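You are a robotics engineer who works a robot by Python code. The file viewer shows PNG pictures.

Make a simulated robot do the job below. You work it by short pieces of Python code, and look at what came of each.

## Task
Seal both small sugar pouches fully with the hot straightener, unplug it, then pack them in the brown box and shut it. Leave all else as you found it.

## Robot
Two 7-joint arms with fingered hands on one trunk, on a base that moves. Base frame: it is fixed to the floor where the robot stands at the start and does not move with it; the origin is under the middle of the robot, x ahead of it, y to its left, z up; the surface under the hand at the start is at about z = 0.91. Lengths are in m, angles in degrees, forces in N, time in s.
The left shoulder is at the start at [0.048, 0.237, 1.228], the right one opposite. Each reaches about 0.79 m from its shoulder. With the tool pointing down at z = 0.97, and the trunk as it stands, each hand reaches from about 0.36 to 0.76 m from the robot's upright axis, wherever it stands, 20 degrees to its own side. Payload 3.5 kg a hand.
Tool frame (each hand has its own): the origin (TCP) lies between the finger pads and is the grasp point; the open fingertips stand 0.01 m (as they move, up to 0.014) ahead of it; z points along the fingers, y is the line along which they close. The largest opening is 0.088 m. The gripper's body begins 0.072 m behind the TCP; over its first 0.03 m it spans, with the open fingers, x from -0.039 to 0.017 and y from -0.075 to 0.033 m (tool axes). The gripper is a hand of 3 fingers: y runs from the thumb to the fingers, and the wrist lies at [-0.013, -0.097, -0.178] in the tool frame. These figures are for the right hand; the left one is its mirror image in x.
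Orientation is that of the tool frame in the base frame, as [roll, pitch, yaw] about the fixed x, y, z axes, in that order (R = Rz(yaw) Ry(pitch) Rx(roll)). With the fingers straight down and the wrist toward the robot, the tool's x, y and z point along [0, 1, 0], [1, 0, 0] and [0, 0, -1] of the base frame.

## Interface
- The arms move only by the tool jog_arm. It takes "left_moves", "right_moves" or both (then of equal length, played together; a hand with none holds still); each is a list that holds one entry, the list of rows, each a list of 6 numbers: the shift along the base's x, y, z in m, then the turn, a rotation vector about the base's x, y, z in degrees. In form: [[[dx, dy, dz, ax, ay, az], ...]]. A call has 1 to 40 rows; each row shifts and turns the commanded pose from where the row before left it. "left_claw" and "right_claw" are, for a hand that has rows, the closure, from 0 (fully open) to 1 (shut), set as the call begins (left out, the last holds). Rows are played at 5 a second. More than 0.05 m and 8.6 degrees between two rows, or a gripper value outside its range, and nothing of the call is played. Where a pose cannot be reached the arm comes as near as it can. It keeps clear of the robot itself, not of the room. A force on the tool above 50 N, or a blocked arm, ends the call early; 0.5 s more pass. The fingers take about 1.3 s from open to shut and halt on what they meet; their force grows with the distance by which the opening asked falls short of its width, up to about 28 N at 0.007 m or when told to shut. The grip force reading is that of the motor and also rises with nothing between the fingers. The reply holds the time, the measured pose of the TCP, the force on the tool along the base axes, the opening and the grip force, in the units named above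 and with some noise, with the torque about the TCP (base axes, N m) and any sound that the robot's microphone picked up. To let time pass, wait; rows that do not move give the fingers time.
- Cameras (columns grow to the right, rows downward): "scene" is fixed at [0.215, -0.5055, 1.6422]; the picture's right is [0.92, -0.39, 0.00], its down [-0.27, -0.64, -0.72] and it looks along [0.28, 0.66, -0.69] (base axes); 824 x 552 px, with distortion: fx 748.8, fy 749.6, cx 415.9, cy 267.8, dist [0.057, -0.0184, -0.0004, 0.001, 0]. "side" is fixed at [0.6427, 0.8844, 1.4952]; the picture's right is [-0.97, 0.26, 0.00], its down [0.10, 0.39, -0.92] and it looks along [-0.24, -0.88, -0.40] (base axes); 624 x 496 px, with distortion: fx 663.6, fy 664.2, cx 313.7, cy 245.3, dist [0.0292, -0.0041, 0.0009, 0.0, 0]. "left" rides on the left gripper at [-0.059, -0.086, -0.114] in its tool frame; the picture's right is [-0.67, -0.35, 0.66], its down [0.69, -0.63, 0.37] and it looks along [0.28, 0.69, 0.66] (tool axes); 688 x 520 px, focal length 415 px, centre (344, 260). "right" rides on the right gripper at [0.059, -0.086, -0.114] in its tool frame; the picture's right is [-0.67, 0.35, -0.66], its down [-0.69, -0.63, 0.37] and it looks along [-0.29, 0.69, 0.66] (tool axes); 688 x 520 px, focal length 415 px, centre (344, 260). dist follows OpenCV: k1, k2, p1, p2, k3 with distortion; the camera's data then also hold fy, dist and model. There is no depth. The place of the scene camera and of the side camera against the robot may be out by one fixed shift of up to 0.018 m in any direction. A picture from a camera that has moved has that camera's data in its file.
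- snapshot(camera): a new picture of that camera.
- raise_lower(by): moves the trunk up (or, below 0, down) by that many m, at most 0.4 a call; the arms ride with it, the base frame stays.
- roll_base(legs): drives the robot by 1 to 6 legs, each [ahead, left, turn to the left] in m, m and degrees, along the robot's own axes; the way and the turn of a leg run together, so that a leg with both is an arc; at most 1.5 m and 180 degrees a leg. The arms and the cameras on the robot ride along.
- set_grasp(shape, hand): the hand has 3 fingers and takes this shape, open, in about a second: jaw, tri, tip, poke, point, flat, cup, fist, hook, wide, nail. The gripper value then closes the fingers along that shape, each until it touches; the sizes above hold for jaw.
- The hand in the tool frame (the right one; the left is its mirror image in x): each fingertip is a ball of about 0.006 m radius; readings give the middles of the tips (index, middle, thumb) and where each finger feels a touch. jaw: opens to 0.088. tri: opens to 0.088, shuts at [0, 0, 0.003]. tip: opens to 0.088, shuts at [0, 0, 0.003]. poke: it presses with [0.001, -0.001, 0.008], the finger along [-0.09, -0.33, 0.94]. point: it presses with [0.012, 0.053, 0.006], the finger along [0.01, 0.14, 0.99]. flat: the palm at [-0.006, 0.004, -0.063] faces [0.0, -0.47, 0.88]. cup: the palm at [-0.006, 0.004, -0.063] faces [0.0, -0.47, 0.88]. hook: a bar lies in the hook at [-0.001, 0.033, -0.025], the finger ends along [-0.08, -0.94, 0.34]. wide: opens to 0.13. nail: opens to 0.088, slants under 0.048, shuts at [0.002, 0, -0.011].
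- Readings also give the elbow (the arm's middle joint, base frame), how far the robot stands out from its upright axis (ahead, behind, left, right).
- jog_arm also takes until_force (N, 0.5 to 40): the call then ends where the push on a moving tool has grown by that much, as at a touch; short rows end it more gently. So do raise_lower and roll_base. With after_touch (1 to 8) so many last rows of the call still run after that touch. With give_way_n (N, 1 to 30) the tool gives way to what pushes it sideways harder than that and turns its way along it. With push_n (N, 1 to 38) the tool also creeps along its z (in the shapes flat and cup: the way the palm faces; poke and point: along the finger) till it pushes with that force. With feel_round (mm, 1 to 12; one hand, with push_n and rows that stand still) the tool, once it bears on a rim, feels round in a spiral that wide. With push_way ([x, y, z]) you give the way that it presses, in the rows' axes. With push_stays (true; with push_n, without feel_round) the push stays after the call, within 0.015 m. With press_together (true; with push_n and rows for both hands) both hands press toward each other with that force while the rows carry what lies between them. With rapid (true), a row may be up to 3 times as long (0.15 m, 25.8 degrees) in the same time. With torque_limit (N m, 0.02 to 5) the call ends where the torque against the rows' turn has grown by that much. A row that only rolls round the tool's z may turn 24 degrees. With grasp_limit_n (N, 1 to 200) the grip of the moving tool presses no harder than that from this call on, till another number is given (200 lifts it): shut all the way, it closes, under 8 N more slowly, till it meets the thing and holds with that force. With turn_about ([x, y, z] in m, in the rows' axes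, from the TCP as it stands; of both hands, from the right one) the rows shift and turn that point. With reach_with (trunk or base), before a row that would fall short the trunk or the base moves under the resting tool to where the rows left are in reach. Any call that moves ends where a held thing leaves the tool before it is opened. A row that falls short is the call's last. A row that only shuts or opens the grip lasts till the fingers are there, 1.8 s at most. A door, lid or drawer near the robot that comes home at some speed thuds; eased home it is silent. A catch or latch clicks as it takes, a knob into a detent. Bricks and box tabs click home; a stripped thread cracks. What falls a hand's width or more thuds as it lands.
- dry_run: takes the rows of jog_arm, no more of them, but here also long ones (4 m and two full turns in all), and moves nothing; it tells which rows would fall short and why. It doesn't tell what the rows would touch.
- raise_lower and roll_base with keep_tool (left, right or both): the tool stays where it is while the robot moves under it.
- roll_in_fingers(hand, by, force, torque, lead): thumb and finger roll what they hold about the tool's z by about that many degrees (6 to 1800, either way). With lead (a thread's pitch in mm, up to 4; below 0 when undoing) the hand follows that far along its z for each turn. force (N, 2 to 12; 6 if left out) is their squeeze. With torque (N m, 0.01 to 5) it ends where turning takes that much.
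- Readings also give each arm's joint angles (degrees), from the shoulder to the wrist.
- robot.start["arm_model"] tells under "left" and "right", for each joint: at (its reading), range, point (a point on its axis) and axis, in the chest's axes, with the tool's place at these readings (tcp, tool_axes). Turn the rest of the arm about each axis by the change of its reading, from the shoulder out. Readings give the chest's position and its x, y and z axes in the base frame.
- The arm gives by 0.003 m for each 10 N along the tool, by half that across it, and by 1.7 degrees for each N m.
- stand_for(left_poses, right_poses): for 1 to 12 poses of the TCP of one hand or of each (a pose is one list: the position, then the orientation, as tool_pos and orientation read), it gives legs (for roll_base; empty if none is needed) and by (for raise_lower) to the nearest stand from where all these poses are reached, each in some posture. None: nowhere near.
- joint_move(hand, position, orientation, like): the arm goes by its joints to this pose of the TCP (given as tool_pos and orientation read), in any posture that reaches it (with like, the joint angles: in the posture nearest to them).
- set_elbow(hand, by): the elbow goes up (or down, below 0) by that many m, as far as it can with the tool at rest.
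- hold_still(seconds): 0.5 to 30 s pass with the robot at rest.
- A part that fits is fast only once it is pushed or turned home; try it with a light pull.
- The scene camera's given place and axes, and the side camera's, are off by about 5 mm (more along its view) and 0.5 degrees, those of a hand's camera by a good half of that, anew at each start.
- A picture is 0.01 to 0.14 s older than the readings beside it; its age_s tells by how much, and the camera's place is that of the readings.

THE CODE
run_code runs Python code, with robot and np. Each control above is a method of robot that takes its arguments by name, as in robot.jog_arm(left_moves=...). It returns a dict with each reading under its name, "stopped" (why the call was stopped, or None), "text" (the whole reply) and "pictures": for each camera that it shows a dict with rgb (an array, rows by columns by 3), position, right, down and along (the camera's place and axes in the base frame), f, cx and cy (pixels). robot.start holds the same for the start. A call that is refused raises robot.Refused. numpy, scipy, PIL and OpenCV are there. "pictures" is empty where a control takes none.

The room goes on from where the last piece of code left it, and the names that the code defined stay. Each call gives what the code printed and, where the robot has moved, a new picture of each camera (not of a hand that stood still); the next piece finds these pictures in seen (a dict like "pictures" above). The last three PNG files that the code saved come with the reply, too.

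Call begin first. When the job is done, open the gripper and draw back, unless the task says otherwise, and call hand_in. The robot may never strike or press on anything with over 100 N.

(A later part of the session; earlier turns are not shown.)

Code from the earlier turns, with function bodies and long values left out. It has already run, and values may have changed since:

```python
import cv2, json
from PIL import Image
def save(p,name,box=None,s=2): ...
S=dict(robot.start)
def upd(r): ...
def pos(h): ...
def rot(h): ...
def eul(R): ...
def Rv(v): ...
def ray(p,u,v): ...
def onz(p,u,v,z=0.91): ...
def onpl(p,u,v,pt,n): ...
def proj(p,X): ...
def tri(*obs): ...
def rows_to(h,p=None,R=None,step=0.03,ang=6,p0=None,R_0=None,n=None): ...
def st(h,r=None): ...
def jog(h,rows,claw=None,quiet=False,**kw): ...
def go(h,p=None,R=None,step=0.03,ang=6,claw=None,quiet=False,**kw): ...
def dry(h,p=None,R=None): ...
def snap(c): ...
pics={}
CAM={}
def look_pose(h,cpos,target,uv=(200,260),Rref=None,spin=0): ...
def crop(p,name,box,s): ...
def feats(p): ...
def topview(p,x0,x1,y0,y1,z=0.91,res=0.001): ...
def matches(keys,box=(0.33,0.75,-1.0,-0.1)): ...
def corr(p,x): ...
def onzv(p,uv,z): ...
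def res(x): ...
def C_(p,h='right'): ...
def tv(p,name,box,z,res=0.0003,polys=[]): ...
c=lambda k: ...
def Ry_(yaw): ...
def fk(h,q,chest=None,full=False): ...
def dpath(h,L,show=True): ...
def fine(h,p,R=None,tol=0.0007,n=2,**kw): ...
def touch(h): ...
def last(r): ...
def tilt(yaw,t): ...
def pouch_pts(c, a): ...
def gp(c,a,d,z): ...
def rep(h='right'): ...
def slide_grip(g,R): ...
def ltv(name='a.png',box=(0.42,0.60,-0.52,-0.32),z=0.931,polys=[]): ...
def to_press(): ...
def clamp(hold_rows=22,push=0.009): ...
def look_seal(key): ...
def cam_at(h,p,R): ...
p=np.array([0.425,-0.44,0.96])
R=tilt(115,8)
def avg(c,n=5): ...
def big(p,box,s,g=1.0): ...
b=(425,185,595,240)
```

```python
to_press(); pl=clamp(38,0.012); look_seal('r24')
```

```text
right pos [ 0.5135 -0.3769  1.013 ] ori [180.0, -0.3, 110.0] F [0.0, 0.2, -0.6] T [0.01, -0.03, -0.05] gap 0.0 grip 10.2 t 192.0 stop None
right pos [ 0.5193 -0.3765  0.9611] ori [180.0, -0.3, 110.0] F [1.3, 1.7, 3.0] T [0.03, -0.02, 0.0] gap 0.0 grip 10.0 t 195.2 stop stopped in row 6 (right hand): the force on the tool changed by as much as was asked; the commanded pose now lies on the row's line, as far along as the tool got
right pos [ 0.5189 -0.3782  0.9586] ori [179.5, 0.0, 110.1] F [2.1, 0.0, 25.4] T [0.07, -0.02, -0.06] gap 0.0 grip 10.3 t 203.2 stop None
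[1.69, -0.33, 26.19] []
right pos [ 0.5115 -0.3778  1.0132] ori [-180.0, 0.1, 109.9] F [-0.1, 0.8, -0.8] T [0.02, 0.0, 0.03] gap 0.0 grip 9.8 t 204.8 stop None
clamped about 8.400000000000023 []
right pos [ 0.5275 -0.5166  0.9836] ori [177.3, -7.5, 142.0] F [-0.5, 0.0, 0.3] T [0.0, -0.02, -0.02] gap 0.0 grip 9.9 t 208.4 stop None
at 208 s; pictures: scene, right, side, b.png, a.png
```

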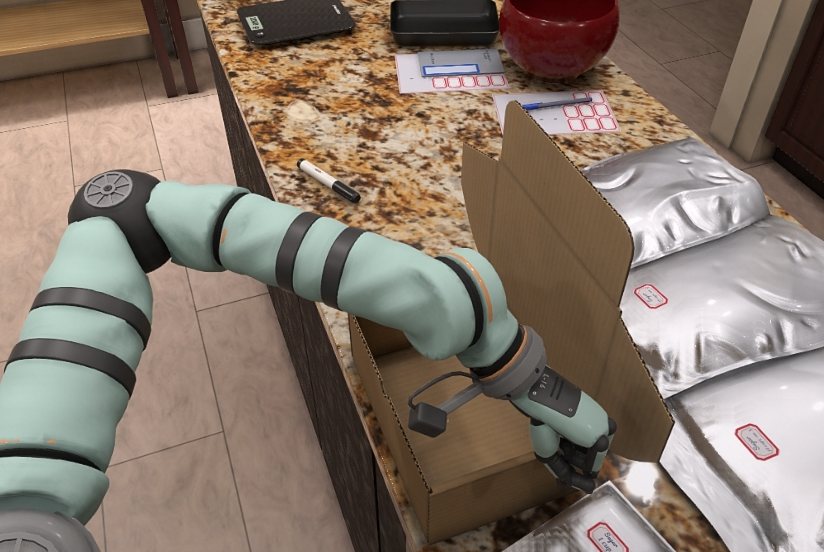

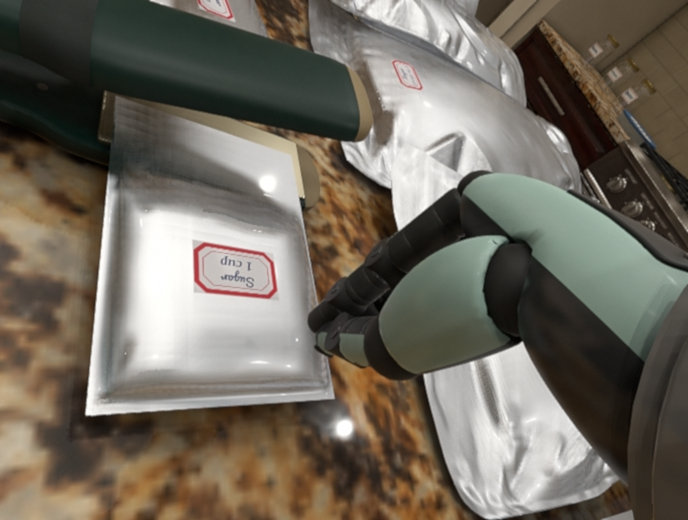

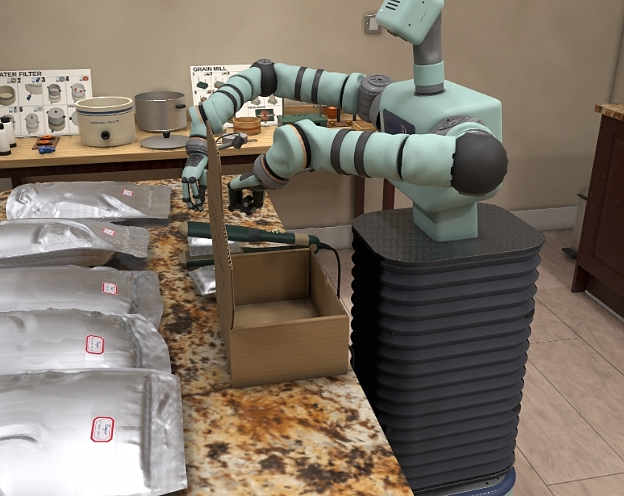

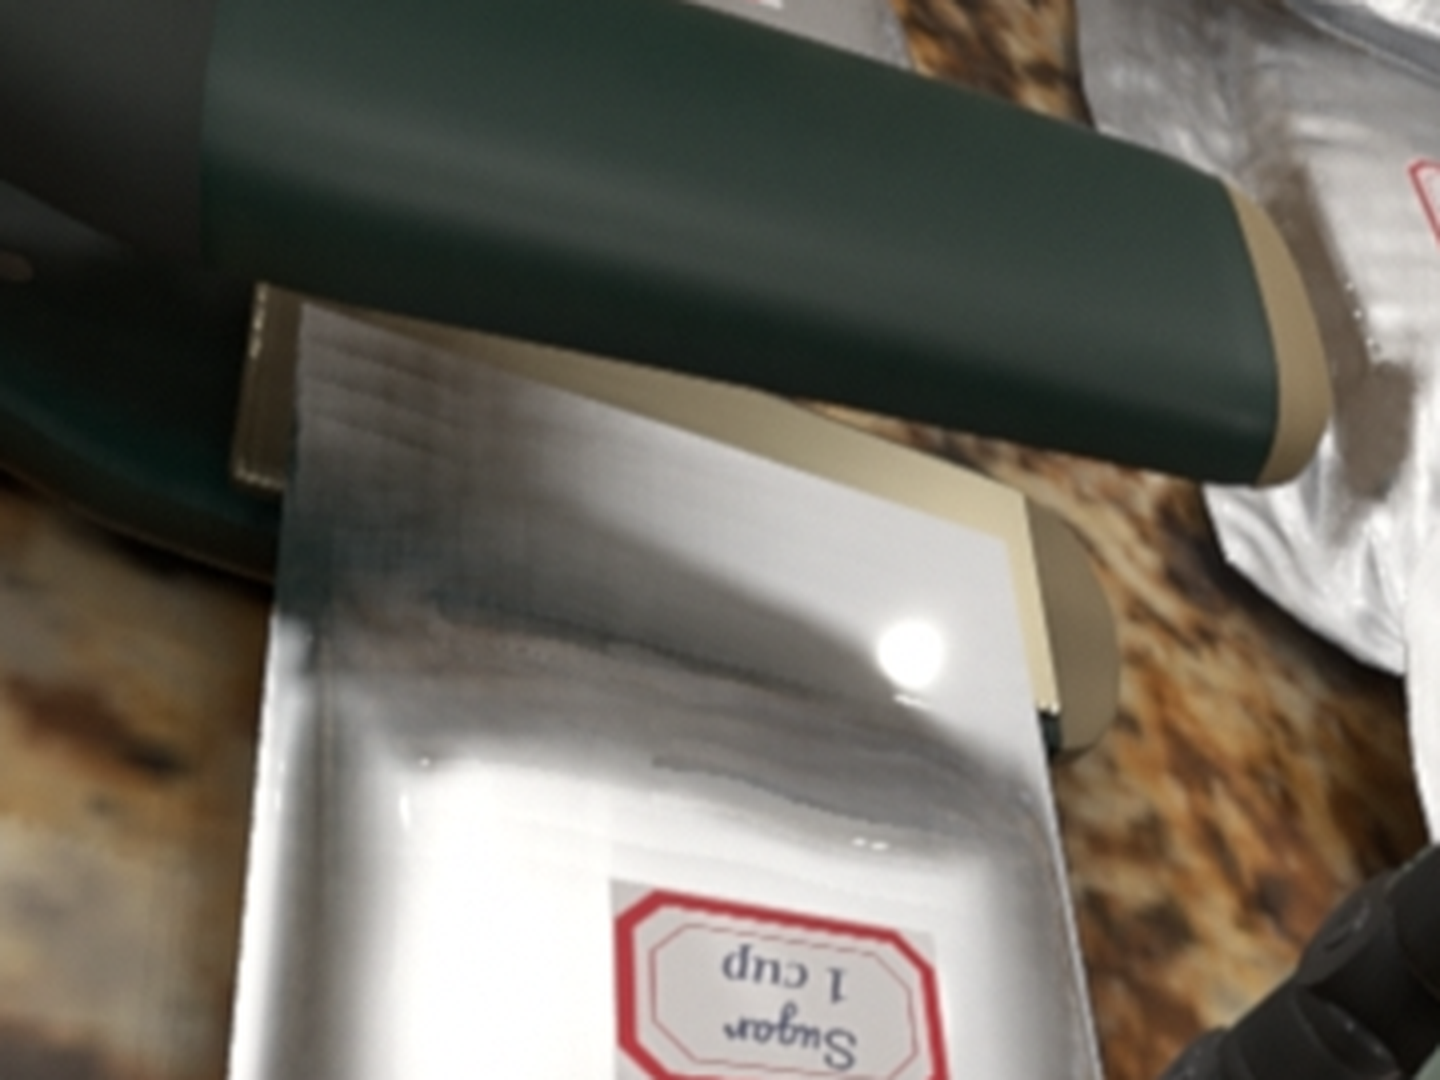

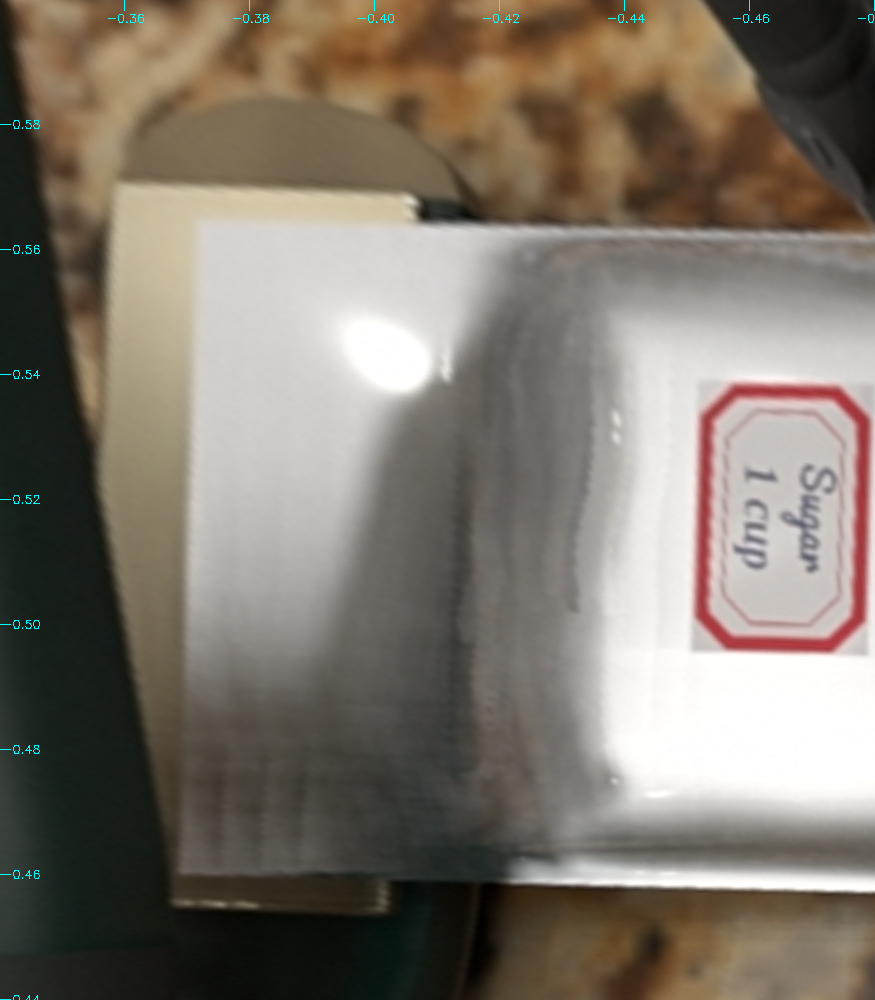

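```python
go('right',[0.512,-0.50,1.03],tilt(88,-2),quiet=True)
upd(robot.set_grasp(shape='wide',hand='right'))
go('right',[0.5118,-0.4685,1.0],tilt(88,-2),claw=0.0)
slide_grip([0.5118,-0.4685,0.922],tilt(88,-2))
go('right',[0.510,-0.539,0.922],tilt(88,-2),step=0.008)
pics['r25']=avg('right')
b=(0,40,400,380)
Image.fromarray(np.hstack([big(pics['r17'],b,2),big(pics['r25'],b,2)])).save('a.png')
pics['l12']=avg('left'); save(pics['l12'],'b.png',(400,0,688,260),4)
```

```text
right pos [ 0.5119 -0.4688  1.0004] ori [178.1, -0.1, 87.5] F [-0.4, 0.2, -0.3] T [-0.01, -0.01, -0.01] gap 0.1298 grip 0.0 t 212.5 stop None
right pos [ 0.5131 -0.4704  0.9458] ori [178.2, -0.2, 88.3] F [-0.4, 0.7, 0.4] T [0.05, 0.02, 0.0] gap 0.1298 grip 0.1 t 214.3 stop None
right pos [ 0.5119 -0.4666  0.9214] ori [177.9, 0.1, 87.7] F [-0.1, -0.3, 0.1] T [0.02, -0.02, -0.03] gap 0.1298 grip 0.1 t 215.7 stop None
right pos [ 0.5121 -0.4667  0.9225] ori [177.7, 0.1, 87.7] F [-2.2, -0.4, 2.8] T [0.01, -0.07, 0.02] gap 0.1007 grip 8.1 t 220.8 stop None
    [-0.6, -0.45, 2.59] [[0.0049, 0.0582, -0.0023], [-0.0098, 0.0551, -0.0003], [-0.0001, -0.0578, -0.0033]] [[0.0057, 0.0526, -0.0072], [-0.0092, 0.0525, -0.0057], [0.0002, -0.0517, -0.0121]]
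right pos [ 0.5097 -0.5386  0.922 ] ori [178.0, 0.1, 87.8] F [-0.1, 0.7, 2.0] T [0.0, 0.02, 0.02] gap 0.1031 grip 8.2 t 223.2 stop None
at 223 s; pictures: scene, right, side, a.png, b.png
```

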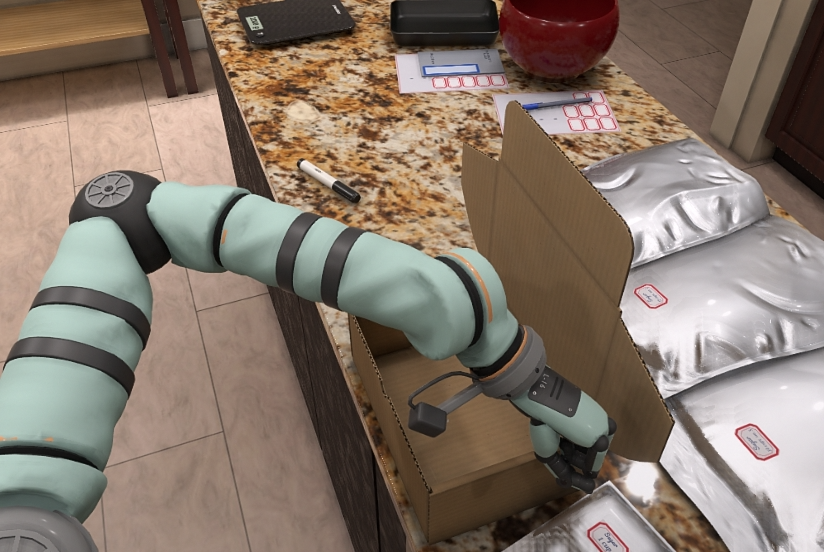

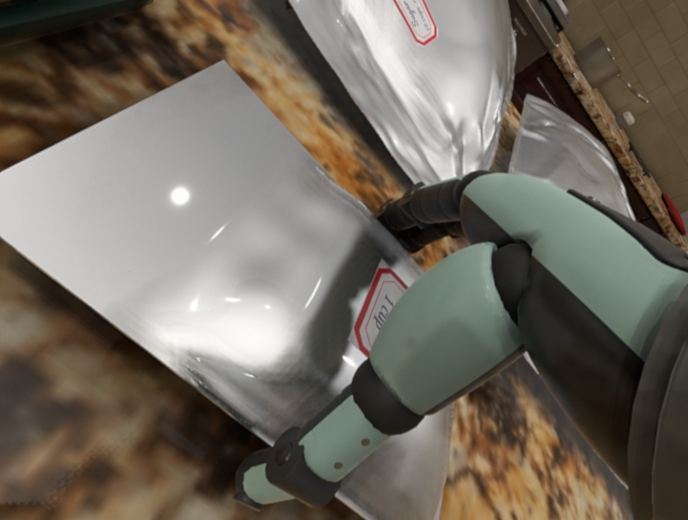

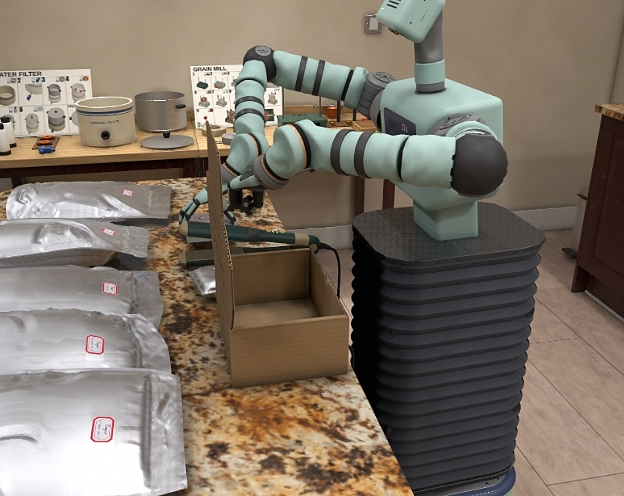

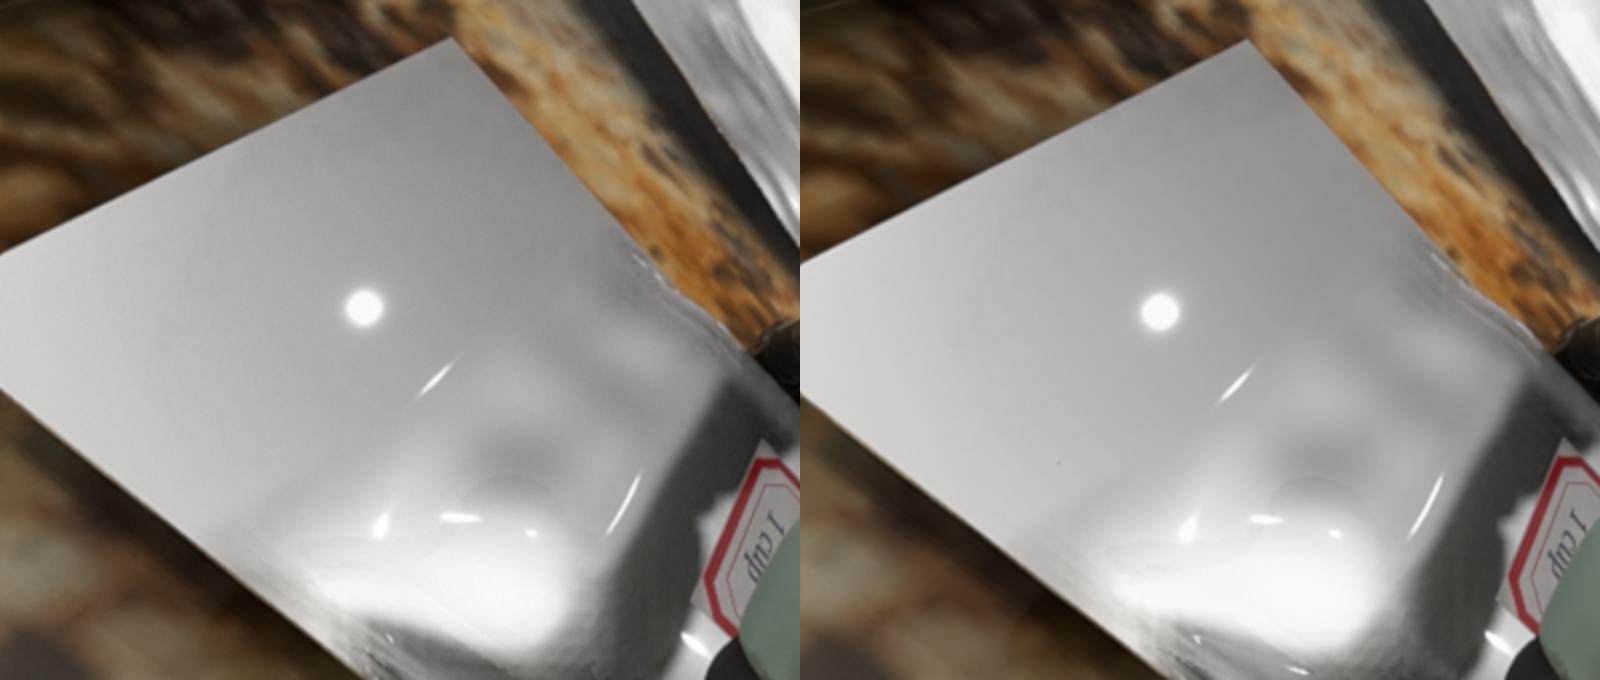

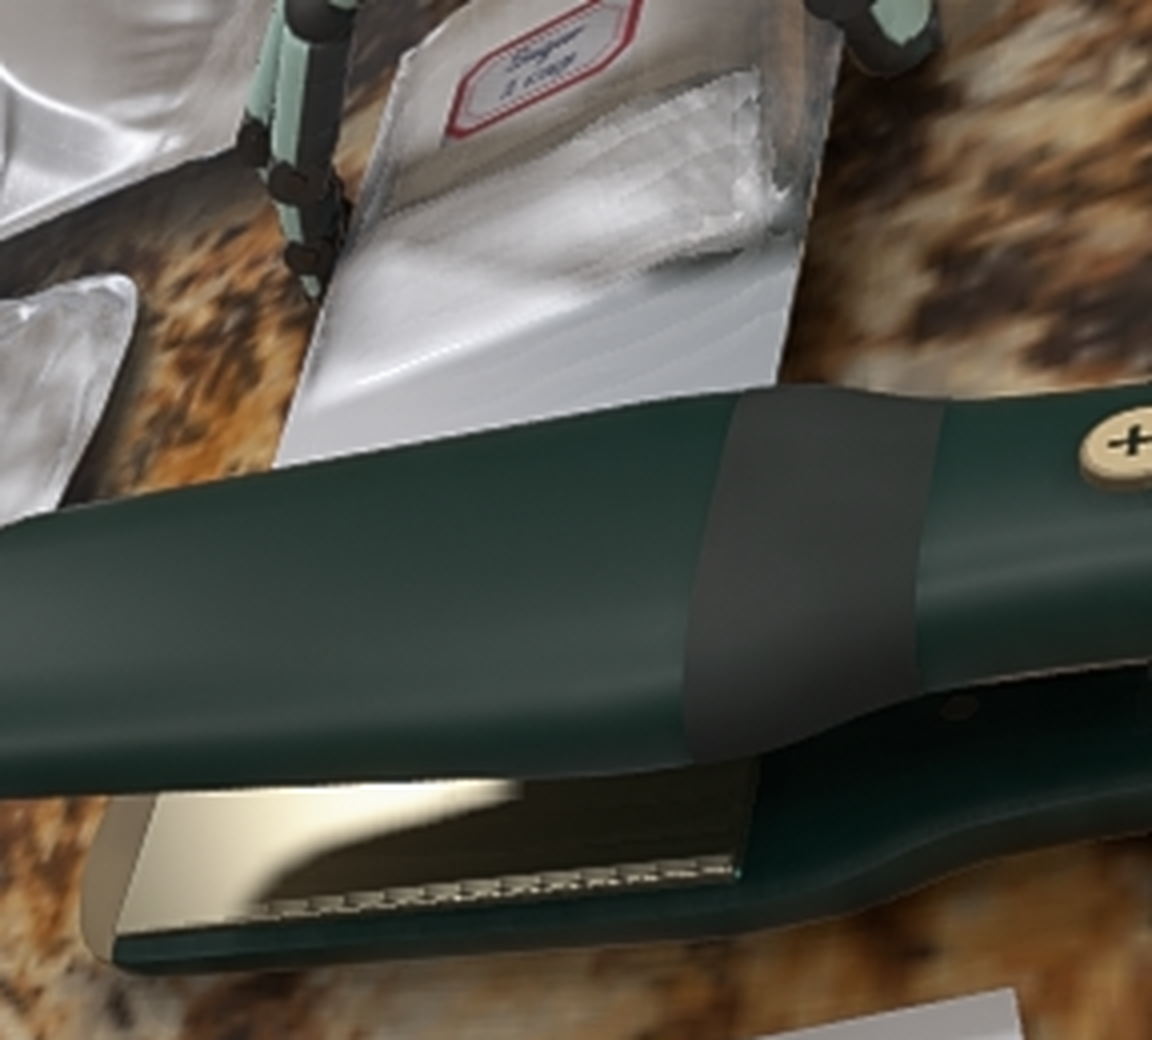

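```python
def enh(p,box,z=0.933,res=0.0002,sig=40,gain=10):
    im,m=topview(p,*box,z=z,res=res); g=im.astype(np.float32).mean(2)
    g=cv2.GaussianBlur(g,(0,0),2); d=g-cv2.GaussianBlur(g,(0,0),sig/2)
    return np.clip(128+gain*d,0,255).astype(np.uint8)
bx=(0.45,0.58,-0.51,-0.43)
Image.fromarray(np.hstack([enh(C_(pics['r17']),bx),enh(C_(pics['r25']),bx)])).save('a.png')
pics['lcl']=pl; crop(pl,'b.png',(400,150,688,260),5)
```

```text
at 223 s; pictures: a.png, b.png
```

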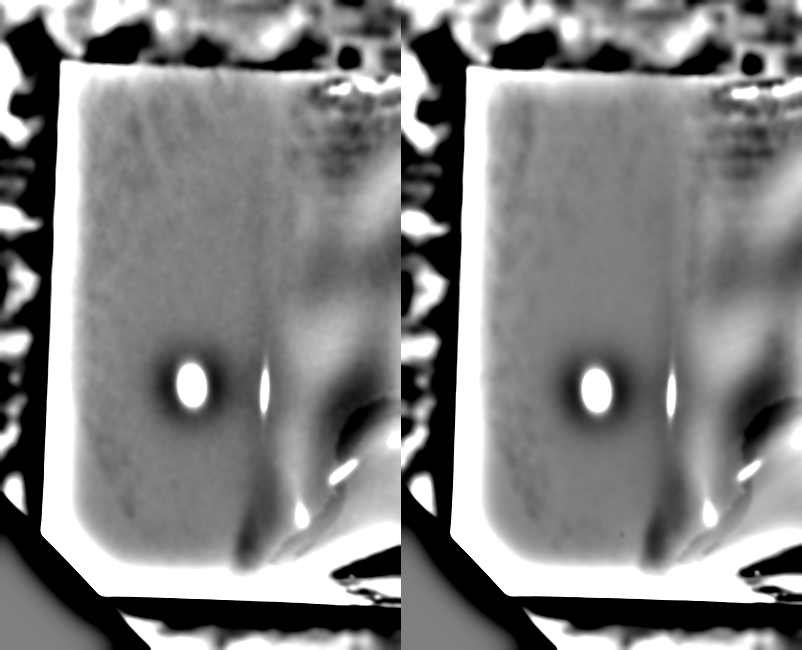

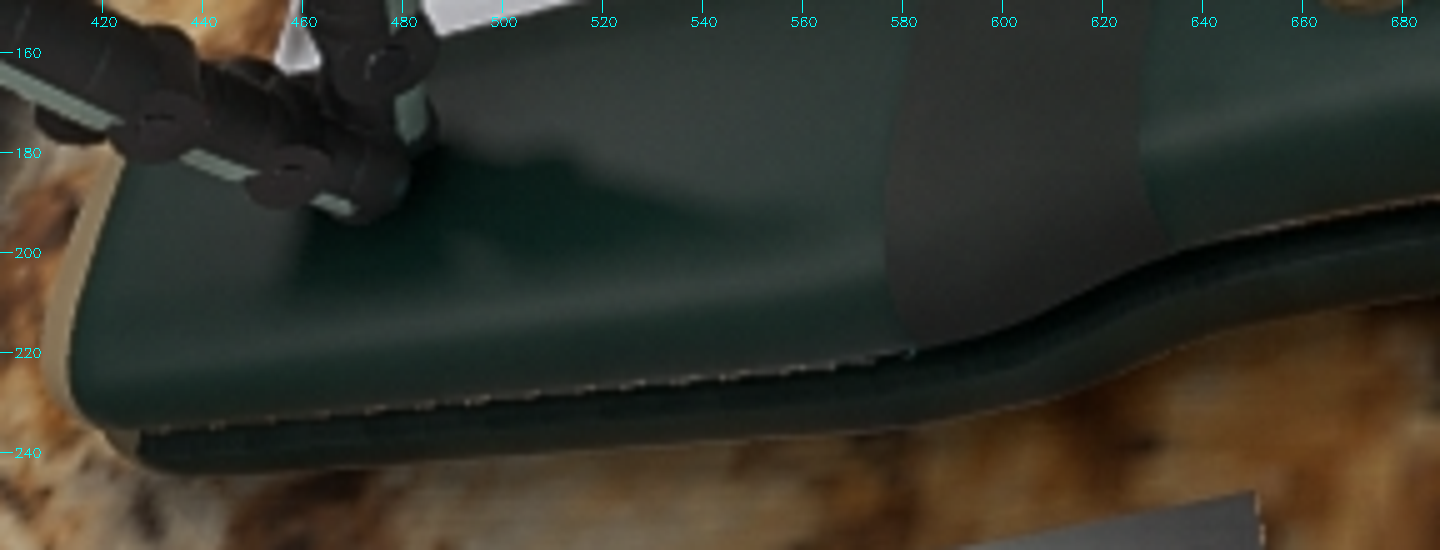

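```python
go('right',[0.5105,-0.515,0.9225],step=0.006)
jog('right',[[0,0,0.0015,0,0,0]]+[[0]*6])
d=-0.4635-pos('right')[1]
r=jog('right',[[(0.5118-pos('right')[0])/16,d/16,0,0,0,0]]*16,until_force=2.5); rep()
pics['l13']=ltv()
```

```text
right pos [ 0.5113 -0.5163  0.9229] ori [178.0, 0.0, 87.8] F [0.3, -1.6, 1.6] T [0.03, 0.01, 0.01] gap 0.1025 grip 7.6 t 224.5 stop None
right pos [ 0.5122 -0.5146  0.9236] ori [178.0, -0.1, 87.8] F [0.3, -1.3, 0.9] T [0.05, 0.0, 0.0] gap 0.1022 grip 8.3 t 224.9 stop None
right pos [ 0.5121 -0.4631  0.9235] ori [178.0, -0.1, 87.7] F [-0.5, 0.4, -1.4] T [0.01, 0.03, -0.02] gap 0.1025 grip 8.0 t 228.5 stop None
    [-0.6, -0.45, 2.59] [[0.0048, 0.0569, -0.002], [-0.0098, 0.0551, -0.0003], [-0.0005, -0.0575, -0.0029]] [[0.0058, 0.0518, -0.0069], [-0.0086, 0.0517, -0.0057], [-0.0004, -0.0528, -0.0104]]
at 229 s; pictures: scene, right, side, a.png
```

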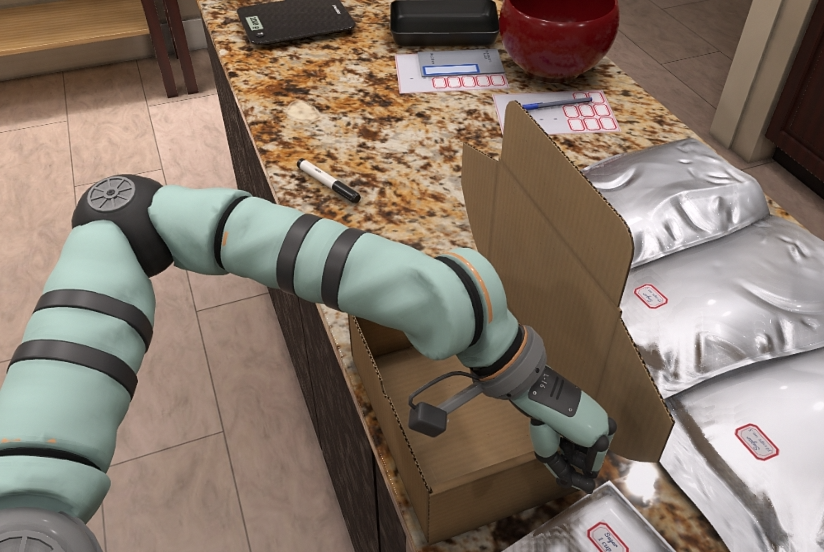

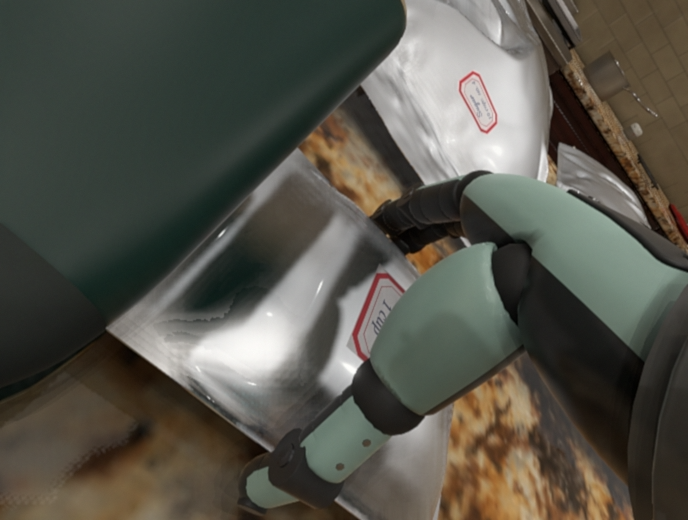

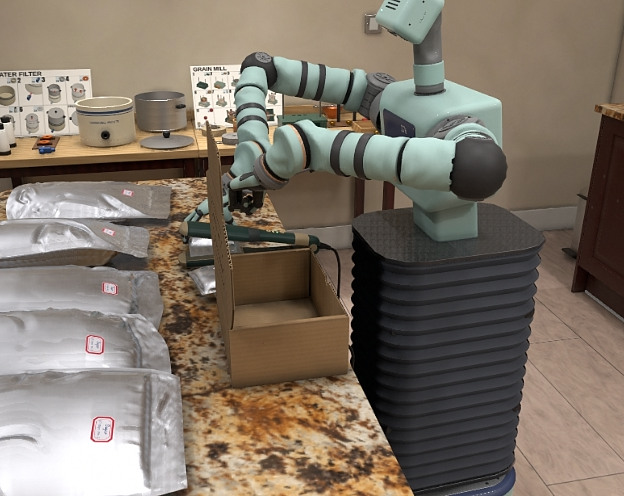

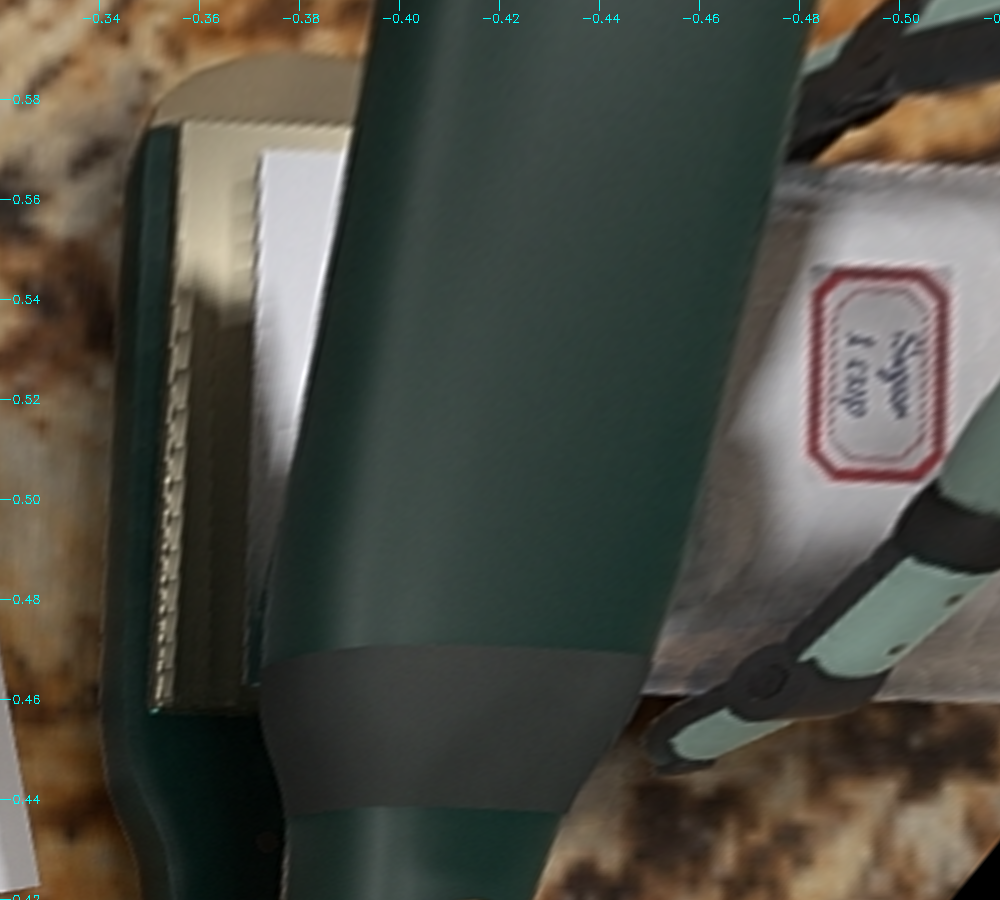

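```python
def release_up():
    jog('right',[[0]*6]*2,claw=0.17,quiet=True); jog('right',[[0]*6]*2,claw=0.03,quiet=True)
    go('right',pos('right')+[0,0,0.115],step=0.02)
    upd(robot.set_grasp(shape='jaw',hand='right')); jog('right',[[0]*6]*3,claw=1.0,grasp_limit_n=10,quiet=True)
def clamp2(sec,push=0.013):
    jog('right',[[0.001,0,-0.008,0,0,0]]*5,quiet=True)
    r=jog('right',[[0.0004,0,-0.004,0,0,0]]*8,until_force=6); t0=S['clock']
    if not r['stopped']: print('no contact'); return
    r=jog('right',[[0,0,-push/2,0,0,0]]*2+[[0]*6]*2)
    r=upd(robot.hold_still(seconds=max(0.5,sec-1.5))); print(S['right_mean force'] if 'right_mean force' in r else S['right_wrist_force'],[l for l in r['text'].split('\n') if not l.startswith(('left_','right_','chest','trunk','robot x','stands'))])
    pl=snap('left')
    r=jog('right',[[-0.001,0,0.012,0,0,0]]*6); print('clamped about',S['clock']-t0-1.2)
    return pl
release_up(); to_press(); pl=clamp2(14); look_seal('r26')
```

```text
right pos [ 0.5107 -0.4636  1.0406] ori [178.0, -0.1, 87.8] F [0.3, 0.3, 0.0] T [0.01, -0.02, -0.02] gap 0.1262 grip 0.1 t 232.1 stop None
right pos [ 0.5117 -0.3767  1.0128] ori [179.9, -0.3, 109.7] F [0.5, -0.7, 0.3] T [-0.02, 0.03, -0.04] gap 0.0002 grip 9.6 t 240.3 stop None
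right pos [ 0.5169 -0.3762  0.9606] ori [179.9, -0.3, 109.6] F [-0.6, -0.4, 3.4] T [0.0, 0.01, -0.03] gap 0.0002 grip 10.7 t 243.4 stop stopped in row 6 (right hand): the force on the tool changed by as much as was asked; the commanded pose now lies on the row's line, as far along as the tool got
right pos [ 0.5176 -0.3773  0.9595] ori [179.4, -0.4, 109.7] F [1.1, -0.4, 30.9] T [0.01, 0.0, -0.03] gap 0.0002 grip 9.6 t 244.4 stop None
[1.38, -1.09, 29.19] ['clock: 256.9']
right pos [ 0.5114 -0.3767  1.0177] ori [179.9, -0.3, 109.7] F [-0.5, 0.8, -0.2] T [0.01, 0.01, 0.01] gap 0.0002 grip 9.7 t 258.7 stop None
clamped about 14.099999999999984
right pos [ 0.5285 -0.5172  0.9829] ori [177.2, -7.3, 142.2] F [0.7, 0.1, -0.4] T [-0.02, 0.05, 0.02] gap 0.0002 grip 10.2 t 262.2 stop None
at 262 s; pictures: scene, right, side, b.png, a.png
```

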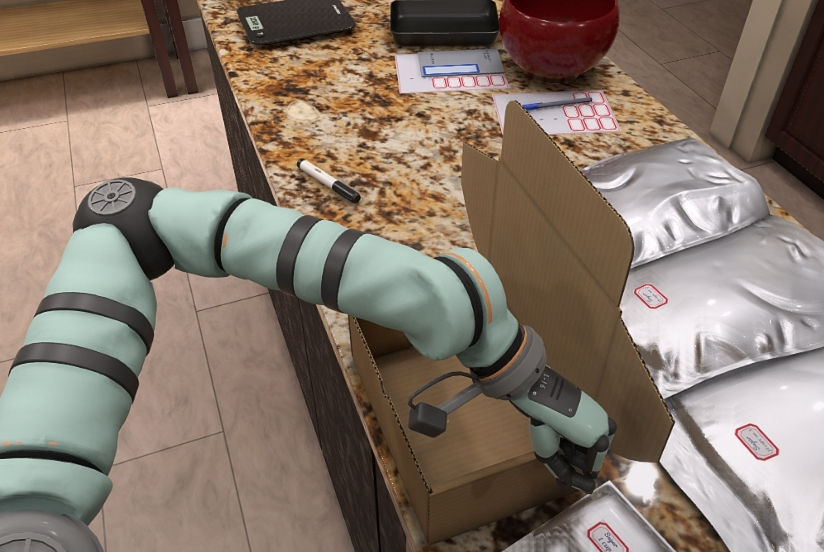

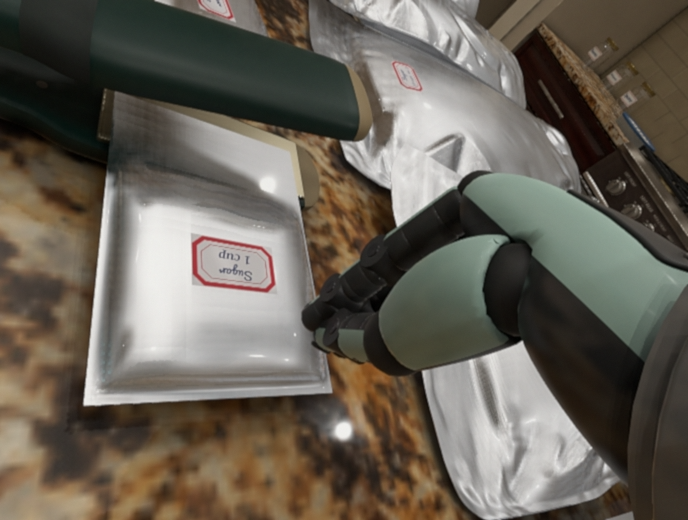

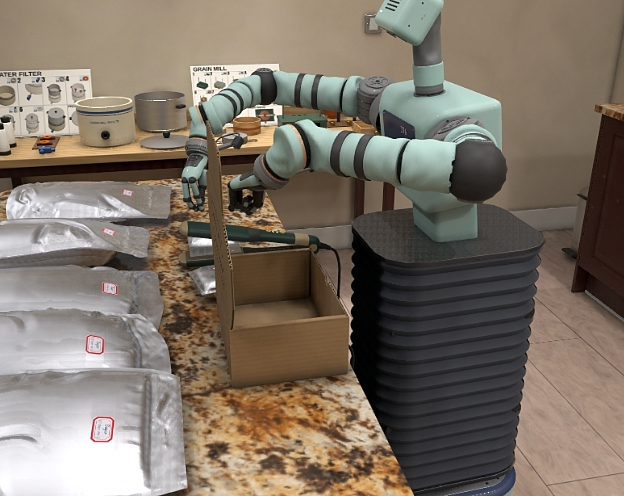

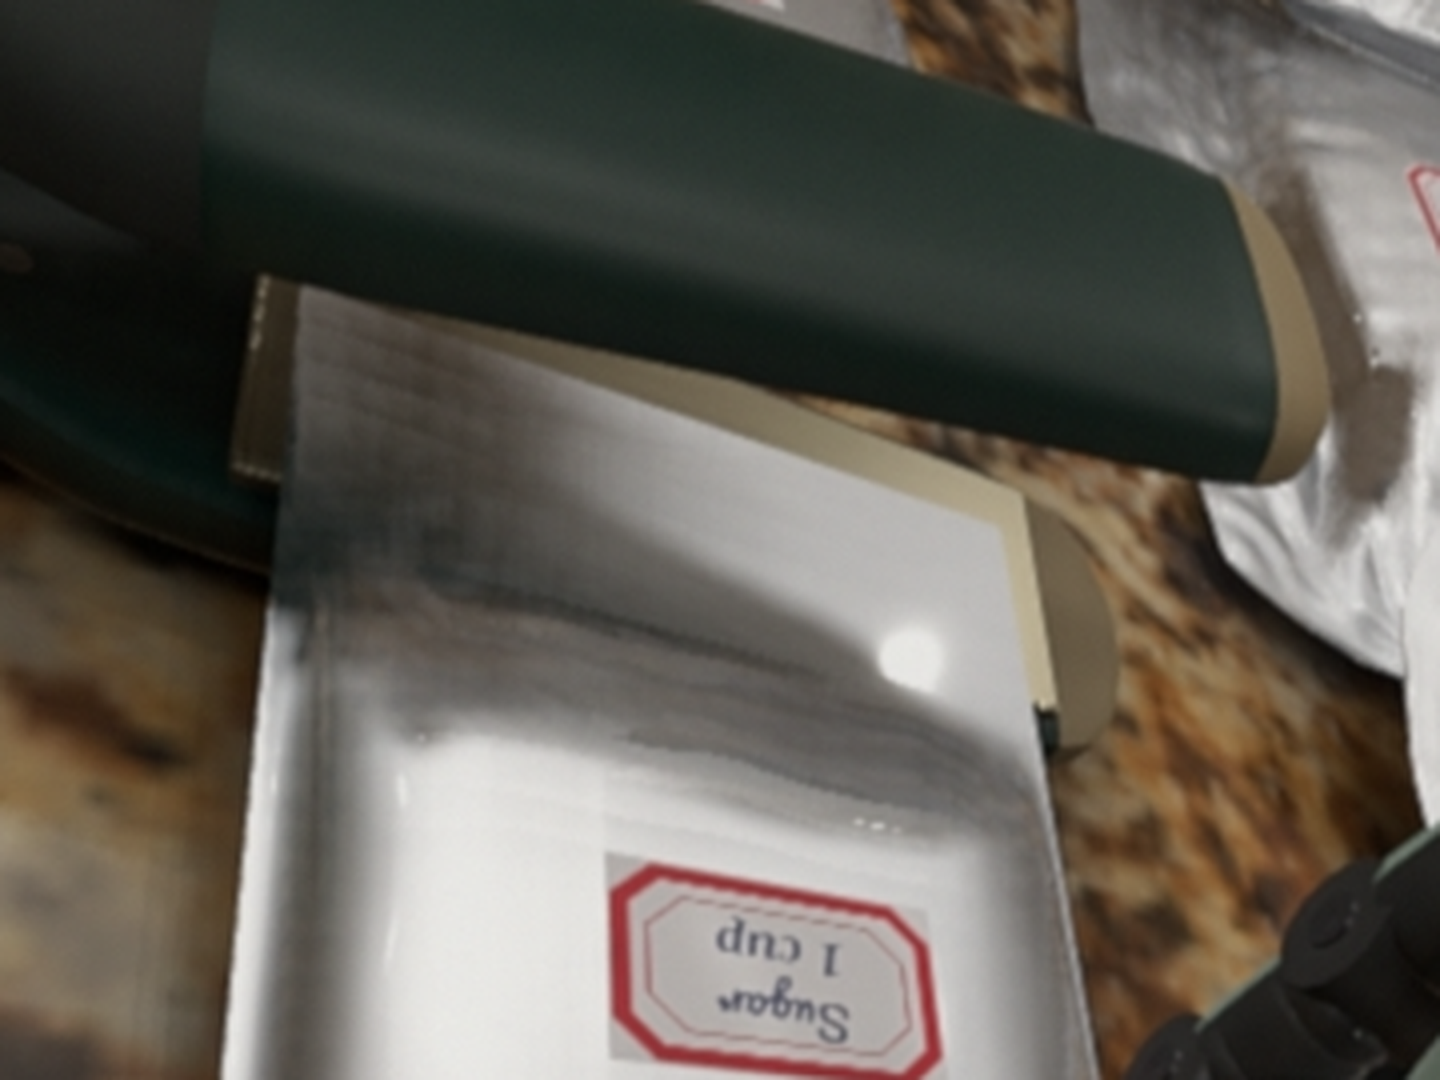

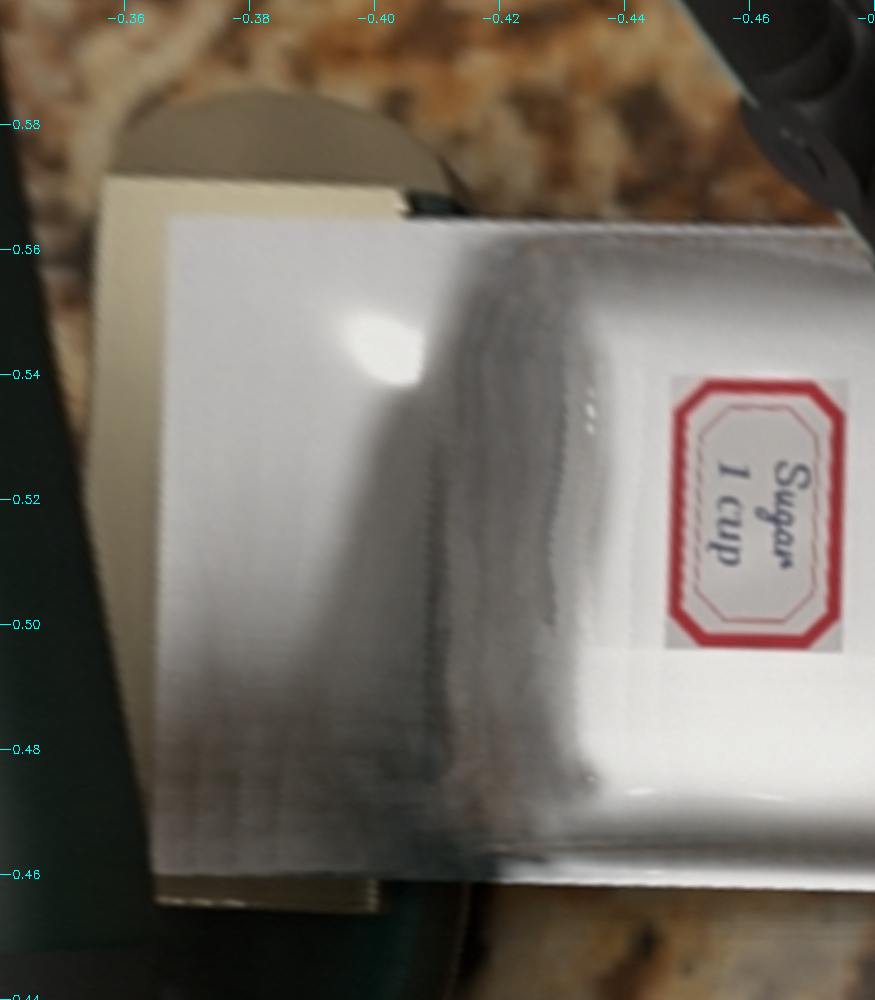

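```python
c=lambda k:C_(pics[k])
print(tri((c('r1'),131,421),(c('r2'),58.5,159.5),(c('r0'),279,501),(c('r7'),50.5,33.5),(c('r5'),286.5,241),(c('r23'),215.5,163)))
print(tri((c('r23'),215.5,163),(pics['l12'],400+1135/4,440/4)))
go('right',[0.50,-0.50,1.04],quiet=True)
upd(robot.set_grasp(shape='poke',hand='right')); 
go('right',[0.403,-0.375,1.01],Ry_(120)); fine('right',[0.403,-0.375,0.995],Ry_(120)); print(S['right_fingertips'])
pics['r27']=snap('right'); save(pics['r27'],'a.png'); pics['l14']=snap('left'); save(pics['l14'],'b.png',(520,0,688,200),5)
```

```text
(array([ 0.4028, -0.3722,  0.9731]), [0.0002, 0.0005, 0.0004, 0.0001, 0.0003, 0.001])
(array([ 0.4025, -0.3717,  0.9739]), [0.0007, 0.0007])
right pos [ 0.4019 -0.3745  1.0104] ori [-179.9, 0.2, 119.9] F [0.0, 0.6, 0.1] T [-0.02, -0.01, -0.01] gap 0.0002 grip 0.1 t 268.7 stop None
right pos [ 0.4029 -0.3754  0.9948] ori [-179.8, 0.1, 119.9] F [-0.1, 0.1, 0.6] T [0.0, 0.05, 0.0] gap 0.0002 grip 0.0 t 269.6 stop None
[[0.0021, 0.0002, 0.0031], [-0.0076, -0.0036, -0.0392], [0.005, -0.0037, -0.0347]]
at 270 s; pictures: scene, right, side, a.png, b.png
```

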